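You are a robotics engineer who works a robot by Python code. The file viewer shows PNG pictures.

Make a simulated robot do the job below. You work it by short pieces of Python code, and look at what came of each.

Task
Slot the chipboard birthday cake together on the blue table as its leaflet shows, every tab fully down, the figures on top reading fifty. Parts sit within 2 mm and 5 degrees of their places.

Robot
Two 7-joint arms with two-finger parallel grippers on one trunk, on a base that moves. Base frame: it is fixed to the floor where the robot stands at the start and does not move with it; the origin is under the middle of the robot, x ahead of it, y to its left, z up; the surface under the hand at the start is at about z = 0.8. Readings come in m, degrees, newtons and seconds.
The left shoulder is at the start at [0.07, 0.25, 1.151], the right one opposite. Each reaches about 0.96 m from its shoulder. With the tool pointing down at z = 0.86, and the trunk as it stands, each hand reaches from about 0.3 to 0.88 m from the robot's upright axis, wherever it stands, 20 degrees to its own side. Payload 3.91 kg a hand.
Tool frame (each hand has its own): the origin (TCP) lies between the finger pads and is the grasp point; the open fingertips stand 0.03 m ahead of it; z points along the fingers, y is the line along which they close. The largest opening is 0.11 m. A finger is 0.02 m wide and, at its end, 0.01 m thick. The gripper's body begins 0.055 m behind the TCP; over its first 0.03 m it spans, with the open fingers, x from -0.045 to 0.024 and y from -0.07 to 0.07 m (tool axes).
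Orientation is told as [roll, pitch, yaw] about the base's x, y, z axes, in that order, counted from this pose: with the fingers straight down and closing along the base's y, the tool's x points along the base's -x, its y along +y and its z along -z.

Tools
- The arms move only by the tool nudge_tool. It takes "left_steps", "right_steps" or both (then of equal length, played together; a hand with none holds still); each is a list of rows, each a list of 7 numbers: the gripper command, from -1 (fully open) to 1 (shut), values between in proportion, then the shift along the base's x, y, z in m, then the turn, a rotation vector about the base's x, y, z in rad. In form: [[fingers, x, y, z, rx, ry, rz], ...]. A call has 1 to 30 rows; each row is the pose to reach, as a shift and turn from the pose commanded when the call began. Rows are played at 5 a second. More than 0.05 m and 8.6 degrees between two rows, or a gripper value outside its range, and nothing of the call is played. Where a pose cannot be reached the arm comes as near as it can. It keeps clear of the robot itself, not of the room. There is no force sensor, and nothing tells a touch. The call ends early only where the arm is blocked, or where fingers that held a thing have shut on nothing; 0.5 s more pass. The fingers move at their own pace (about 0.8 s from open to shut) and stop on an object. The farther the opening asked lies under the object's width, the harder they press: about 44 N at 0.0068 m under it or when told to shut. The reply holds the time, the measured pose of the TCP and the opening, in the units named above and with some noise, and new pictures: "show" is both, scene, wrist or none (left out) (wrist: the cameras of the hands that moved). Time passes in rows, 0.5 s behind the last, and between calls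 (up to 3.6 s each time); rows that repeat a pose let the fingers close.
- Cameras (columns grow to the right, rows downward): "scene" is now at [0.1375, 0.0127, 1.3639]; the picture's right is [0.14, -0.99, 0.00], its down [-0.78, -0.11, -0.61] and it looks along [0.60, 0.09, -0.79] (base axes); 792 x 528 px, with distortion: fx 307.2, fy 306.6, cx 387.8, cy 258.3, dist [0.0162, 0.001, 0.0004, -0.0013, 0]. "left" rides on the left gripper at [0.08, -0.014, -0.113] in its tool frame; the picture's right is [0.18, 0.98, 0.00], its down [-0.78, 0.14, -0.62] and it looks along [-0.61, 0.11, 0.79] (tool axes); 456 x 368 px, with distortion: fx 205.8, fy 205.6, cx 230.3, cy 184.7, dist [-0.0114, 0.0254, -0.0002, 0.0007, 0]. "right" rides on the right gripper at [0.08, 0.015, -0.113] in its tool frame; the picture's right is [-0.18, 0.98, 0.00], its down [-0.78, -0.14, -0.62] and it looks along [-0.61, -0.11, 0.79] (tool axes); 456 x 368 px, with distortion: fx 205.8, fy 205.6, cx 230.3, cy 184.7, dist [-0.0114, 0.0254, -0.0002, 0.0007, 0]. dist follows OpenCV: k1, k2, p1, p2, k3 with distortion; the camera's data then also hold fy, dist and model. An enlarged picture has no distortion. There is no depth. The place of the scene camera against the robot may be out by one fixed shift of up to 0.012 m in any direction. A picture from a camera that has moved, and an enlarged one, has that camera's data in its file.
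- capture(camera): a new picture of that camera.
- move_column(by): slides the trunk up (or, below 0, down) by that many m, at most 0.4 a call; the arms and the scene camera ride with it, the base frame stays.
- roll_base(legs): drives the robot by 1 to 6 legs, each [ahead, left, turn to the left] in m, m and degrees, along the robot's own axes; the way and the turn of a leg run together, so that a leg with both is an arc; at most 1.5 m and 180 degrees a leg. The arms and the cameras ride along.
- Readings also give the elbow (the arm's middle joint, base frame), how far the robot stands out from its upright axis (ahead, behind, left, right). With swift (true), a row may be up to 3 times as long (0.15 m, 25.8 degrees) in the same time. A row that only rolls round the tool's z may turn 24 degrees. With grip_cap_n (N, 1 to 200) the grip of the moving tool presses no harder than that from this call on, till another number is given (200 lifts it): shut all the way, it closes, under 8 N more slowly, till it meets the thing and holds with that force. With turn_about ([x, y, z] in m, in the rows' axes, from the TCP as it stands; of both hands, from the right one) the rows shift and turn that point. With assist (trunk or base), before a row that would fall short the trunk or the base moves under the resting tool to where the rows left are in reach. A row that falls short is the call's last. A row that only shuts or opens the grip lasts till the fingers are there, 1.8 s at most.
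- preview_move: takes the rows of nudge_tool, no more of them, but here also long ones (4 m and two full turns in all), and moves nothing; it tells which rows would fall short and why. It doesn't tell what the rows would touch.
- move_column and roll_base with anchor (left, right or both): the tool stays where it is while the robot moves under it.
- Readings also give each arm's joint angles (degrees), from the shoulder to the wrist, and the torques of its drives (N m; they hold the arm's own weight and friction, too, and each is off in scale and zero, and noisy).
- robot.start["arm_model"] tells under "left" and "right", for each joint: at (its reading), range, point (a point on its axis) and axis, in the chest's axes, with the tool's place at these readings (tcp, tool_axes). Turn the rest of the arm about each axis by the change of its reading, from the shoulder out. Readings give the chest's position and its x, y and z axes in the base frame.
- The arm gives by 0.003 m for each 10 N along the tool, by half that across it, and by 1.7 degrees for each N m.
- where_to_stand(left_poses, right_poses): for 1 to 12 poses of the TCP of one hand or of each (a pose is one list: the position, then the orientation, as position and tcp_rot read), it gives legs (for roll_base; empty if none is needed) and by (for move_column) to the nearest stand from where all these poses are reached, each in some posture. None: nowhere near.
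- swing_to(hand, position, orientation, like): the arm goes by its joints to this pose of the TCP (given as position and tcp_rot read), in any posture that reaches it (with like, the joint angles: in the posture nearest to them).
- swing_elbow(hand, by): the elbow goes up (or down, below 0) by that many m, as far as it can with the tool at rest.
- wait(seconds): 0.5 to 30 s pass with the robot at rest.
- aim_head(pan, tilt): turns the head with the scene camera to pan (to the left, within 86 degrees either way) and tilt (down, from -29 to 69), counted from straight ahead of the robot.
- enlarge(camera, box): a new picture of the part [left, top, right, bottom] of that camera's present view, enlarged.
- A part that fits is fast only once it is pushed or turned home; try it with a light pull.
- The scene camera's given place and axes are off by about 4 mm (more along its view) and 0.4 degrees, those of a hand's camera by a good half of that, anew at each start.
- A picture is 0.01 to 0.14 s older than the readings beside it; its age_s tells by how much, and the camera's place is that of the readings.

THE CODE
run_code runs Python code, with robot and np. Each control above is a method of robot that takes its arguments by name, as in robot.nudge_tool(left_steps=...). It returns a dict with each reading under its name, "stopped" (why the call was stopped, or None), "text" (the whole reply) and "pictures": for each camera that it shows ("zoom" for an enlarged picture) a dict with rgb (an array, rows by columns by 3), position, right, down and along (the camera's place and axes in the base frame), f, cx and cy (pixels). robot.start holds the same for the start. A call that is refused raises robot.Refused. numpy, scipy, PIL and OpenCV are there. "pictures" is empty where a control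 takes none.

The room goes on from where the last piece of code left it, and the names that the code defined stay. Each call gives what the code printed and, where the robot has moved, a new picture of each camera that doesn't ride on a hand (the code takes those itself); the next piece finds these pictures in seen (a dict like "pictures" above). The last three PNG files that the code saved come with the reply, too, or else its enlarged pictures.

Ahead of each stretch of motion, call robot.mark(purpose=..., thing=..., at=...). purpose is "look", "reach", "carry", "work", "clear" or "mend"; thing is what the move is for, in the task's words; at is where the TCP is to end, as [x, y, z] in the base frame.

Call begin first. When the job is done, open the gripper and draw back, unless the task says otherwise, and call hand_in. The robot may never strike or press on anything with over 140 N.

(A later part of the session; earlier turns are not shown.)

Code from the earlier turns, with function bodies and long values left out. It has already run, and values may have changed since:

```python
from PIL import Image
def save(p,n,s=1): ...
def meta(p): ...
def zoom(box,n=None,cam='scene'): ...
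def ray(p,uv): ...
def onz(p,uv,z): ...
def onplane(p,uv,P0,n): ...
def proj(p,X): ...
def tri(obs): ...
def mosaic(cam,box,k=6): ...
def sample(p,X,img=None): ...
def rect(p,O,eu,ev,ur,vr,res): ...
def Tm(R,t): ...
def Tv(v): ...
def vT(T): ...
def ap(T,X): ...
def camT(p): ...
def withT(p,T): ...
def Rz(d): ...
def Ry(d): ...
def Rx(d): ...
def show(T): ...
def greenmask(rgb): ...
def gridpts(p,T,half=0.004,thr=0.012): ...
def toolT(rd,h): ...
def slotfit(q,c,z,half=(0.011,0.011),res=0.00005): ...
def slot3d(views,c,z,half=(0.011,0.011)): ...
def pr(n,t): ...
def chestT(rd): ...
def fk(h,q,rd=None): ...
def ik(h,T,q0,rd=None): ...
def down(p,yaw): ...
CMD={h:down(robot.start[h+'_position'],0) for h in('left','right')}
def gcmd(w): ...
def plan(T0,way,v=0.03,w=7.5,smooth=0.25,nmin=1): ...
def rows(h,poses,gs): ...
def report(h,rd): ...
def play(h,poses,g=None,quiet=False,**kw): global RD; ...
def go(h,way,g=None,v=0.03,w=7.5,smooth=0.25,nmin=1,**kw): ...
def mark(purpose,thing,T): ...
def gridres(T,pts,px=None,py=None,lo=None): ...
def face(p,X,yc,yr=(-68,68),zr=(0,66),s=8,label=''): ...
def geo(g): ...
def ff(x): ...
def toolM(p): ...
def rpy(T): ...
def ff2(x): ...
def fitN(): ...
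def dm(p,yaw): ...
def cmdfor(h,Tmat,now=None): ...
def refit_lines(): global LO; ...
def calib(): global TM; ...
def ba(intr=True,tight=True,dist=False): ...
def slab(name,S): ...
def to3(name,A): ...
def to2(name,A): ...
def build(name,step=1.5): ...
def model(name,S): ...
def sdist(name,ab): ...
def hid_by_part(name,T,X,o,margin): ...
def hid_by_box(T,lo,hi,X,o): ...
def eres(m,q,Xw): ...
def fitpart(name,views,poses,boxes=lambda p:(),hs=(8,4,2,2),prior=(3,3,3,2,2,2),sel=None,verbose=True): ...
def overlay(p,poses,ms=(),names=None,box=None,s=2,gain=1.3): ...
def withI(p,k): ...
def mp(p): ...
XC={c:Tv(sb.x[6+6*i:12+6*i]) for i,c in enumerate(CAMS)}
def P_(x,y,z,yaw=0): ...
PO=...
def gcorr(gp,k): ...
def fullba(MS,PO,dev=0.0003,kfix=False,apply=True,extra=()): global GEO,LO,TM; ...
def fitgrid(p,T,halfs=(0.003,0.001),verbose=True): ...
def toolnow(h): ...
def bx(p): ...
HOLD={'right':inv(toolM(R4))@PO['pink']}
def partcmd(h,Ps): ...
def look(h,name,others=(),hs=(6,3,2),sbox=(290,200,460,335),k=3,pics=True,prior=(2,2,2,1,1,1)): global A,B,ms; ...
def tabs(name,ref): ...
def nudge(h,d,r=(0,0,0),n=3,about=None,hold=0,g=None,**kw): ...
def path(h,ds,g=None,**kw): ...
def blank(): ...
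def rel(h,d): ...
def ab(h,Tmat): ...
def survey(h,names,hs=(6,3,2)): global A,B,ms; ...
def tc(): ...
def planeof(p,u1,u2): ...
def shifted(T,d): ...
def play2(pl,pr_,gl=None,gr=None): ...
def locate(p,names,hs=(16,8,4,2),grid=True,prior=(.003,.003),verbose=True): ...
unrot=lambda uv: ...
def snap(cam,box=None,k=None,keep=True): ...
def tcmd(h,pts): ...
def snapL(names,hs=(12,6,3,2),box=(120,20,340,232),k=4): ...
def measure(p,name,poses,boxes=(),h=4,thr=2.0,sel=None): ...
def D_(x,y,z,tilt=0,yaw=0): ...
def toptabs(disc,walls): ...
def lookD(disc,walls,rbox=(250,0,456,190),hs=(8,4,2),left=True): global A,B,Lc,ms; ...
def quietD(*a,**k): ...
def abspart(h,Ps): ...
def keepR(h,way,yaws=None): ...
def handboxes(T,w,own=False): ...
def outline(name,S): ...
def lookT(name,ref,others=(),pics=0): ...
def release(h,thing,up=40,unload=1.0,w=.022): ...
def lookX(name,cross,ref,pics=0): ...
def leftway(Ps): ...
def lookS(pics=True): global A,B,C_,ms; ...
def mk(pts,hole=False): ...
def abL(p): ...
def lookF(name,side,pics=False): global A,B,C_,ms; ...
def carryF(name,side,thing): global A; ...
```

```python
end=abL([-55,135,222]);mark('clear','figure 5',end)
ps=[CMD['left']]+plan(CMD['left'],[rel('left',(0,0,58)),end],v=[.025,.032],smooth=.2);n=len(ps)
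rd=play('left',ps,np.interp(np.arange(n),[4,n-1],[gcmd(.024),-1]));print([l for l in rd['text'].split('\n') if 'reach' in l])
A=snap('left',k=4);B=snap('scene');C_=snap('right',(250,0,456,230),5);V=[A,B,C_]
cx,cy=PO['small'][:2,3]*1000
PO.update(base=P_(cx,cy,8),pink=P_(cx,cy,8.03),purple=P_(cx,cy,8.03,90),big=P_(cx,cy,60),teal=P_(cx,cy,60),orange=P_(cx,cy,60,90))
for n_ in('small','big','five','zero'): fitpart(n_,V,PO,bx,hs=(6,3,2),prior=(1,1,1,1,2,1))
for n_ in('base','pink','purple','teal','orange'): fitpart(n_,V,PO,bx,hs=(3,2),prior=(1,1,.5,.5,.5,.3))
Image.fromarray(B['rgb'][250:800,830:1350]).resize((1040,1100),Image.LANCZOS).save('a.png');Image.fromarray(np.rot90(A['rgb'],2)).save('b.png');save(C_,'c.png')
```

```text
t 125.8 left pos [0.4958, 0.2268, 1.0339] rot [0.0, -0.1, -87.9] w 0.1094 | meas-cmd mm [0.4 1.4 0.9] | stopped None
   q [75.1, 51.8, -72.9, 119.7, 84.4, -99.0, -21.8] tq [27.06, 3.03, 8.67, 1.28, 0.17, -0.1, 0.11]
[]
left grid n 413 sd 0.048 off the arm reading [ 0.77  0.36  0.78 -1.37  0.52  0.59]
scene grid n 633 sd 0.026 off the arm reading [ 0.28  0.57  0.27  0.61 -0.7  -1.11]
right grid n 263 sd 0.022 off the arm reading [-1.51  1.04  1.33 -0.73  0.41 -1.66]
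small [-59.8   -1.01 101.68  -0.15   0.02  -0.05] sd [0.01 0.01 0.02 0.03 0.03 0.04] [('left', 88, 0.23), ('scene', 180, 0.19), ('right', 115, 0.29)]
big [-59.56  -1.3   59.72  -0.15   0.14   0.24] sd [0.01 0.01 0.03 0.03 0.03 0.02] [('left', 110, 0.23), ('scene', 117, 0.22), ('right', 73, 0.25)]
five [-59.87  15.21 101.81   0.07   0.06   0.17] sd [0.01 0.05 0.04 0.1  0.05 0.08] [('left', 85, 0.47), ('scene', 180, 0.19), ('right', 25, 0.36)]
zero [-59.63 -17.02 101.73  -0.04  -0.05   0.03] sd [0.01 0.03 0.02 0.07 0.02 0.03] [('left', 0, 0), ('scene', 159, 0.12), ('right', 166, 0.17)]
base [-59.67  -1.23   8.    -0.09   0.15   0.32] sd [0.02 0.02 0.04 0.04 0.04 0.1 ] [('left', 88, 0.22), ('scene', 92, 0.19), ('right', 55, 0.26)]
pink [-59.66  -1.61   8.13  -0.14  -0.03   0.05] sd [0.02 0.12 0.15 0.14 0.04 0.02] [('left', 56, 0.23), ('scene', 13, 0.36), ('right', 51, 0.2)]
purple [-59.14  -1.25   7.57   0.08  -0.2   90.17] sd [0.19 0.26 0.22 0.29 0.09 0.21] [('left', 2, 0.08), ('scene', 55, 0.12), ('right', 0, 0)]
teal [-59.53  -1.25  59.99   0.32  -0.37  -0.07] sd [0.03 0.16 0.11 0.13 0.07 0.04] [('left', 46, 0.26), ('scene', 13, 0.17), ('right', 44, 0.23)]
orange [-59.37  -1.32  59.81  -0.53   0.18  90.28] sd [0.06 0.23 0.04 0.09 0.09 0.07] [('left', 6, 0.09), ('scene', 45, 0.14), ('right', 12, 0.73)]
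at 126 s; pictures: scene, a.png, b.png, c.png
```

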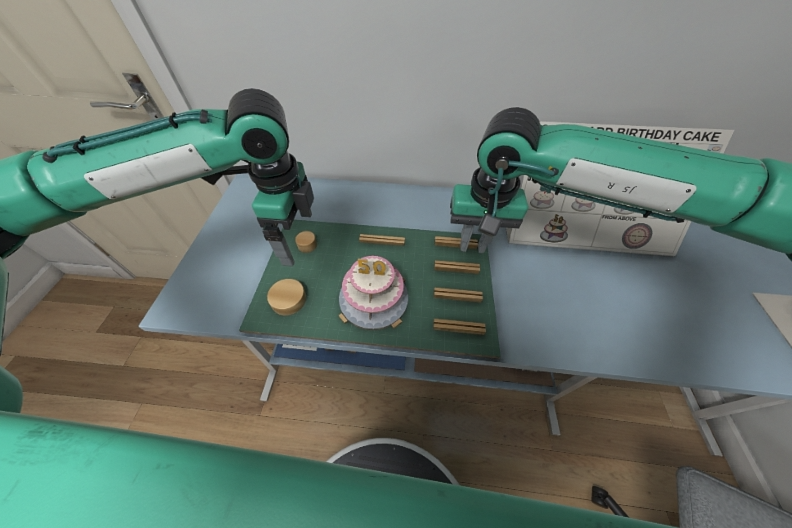

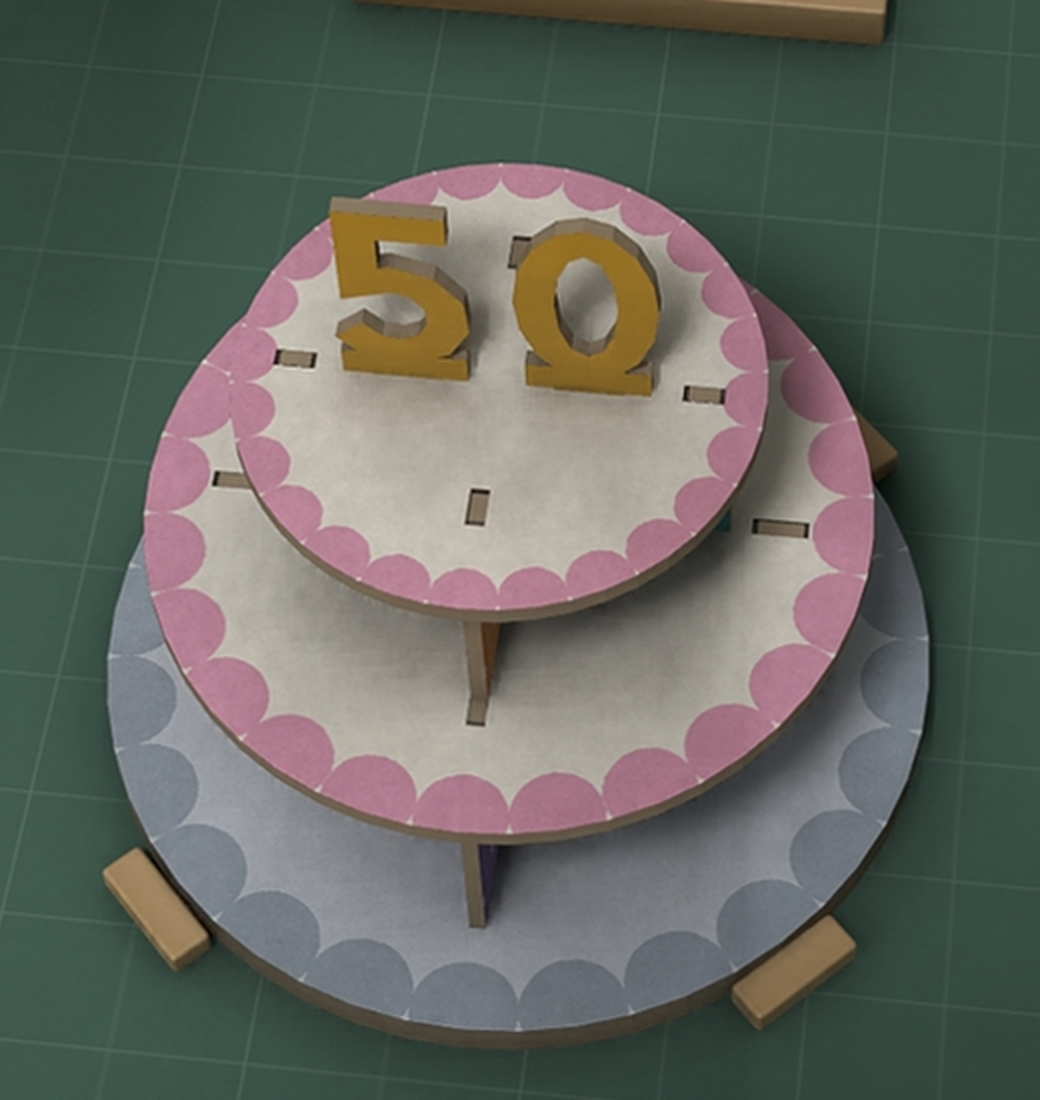

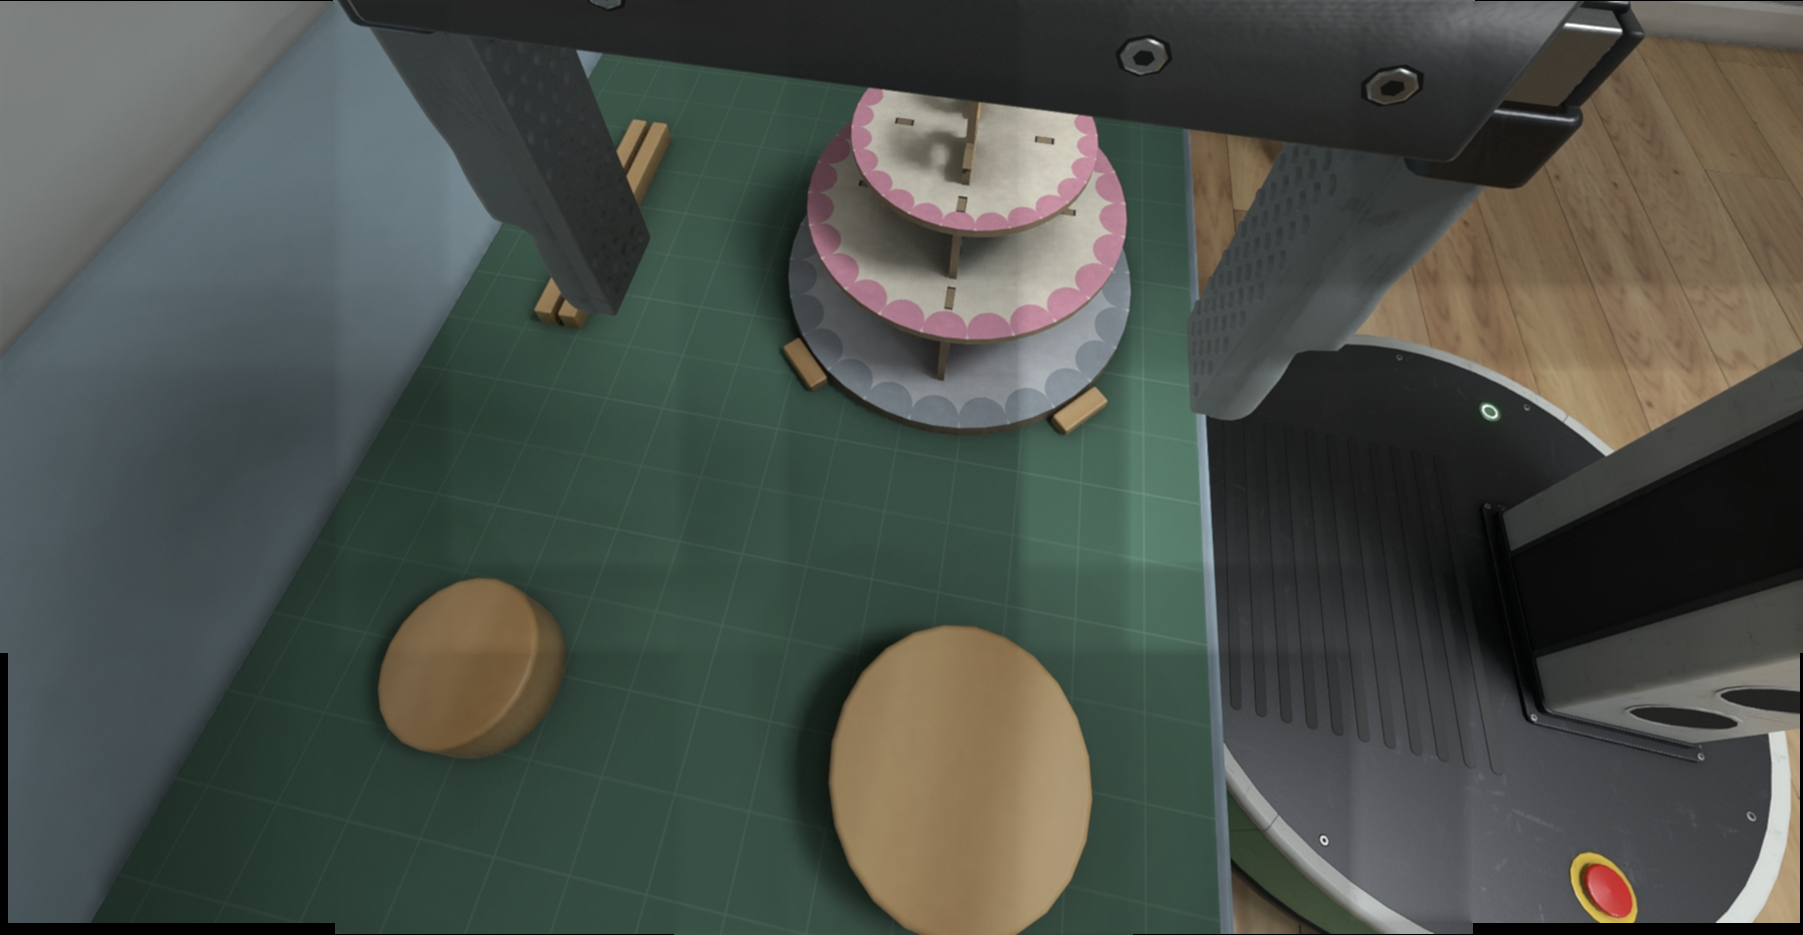

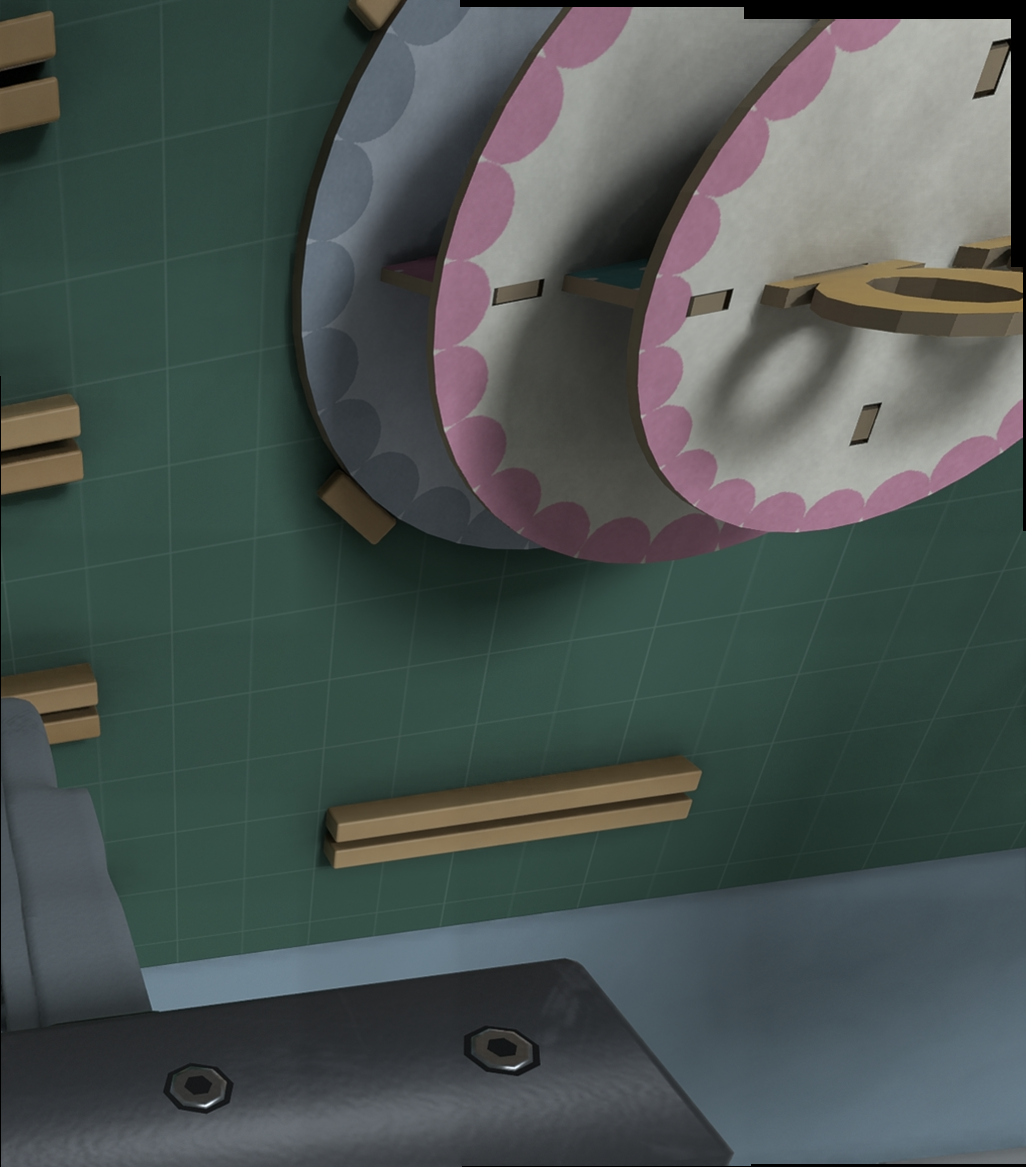

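Request:
hand_in()

```text
Handed in.
```

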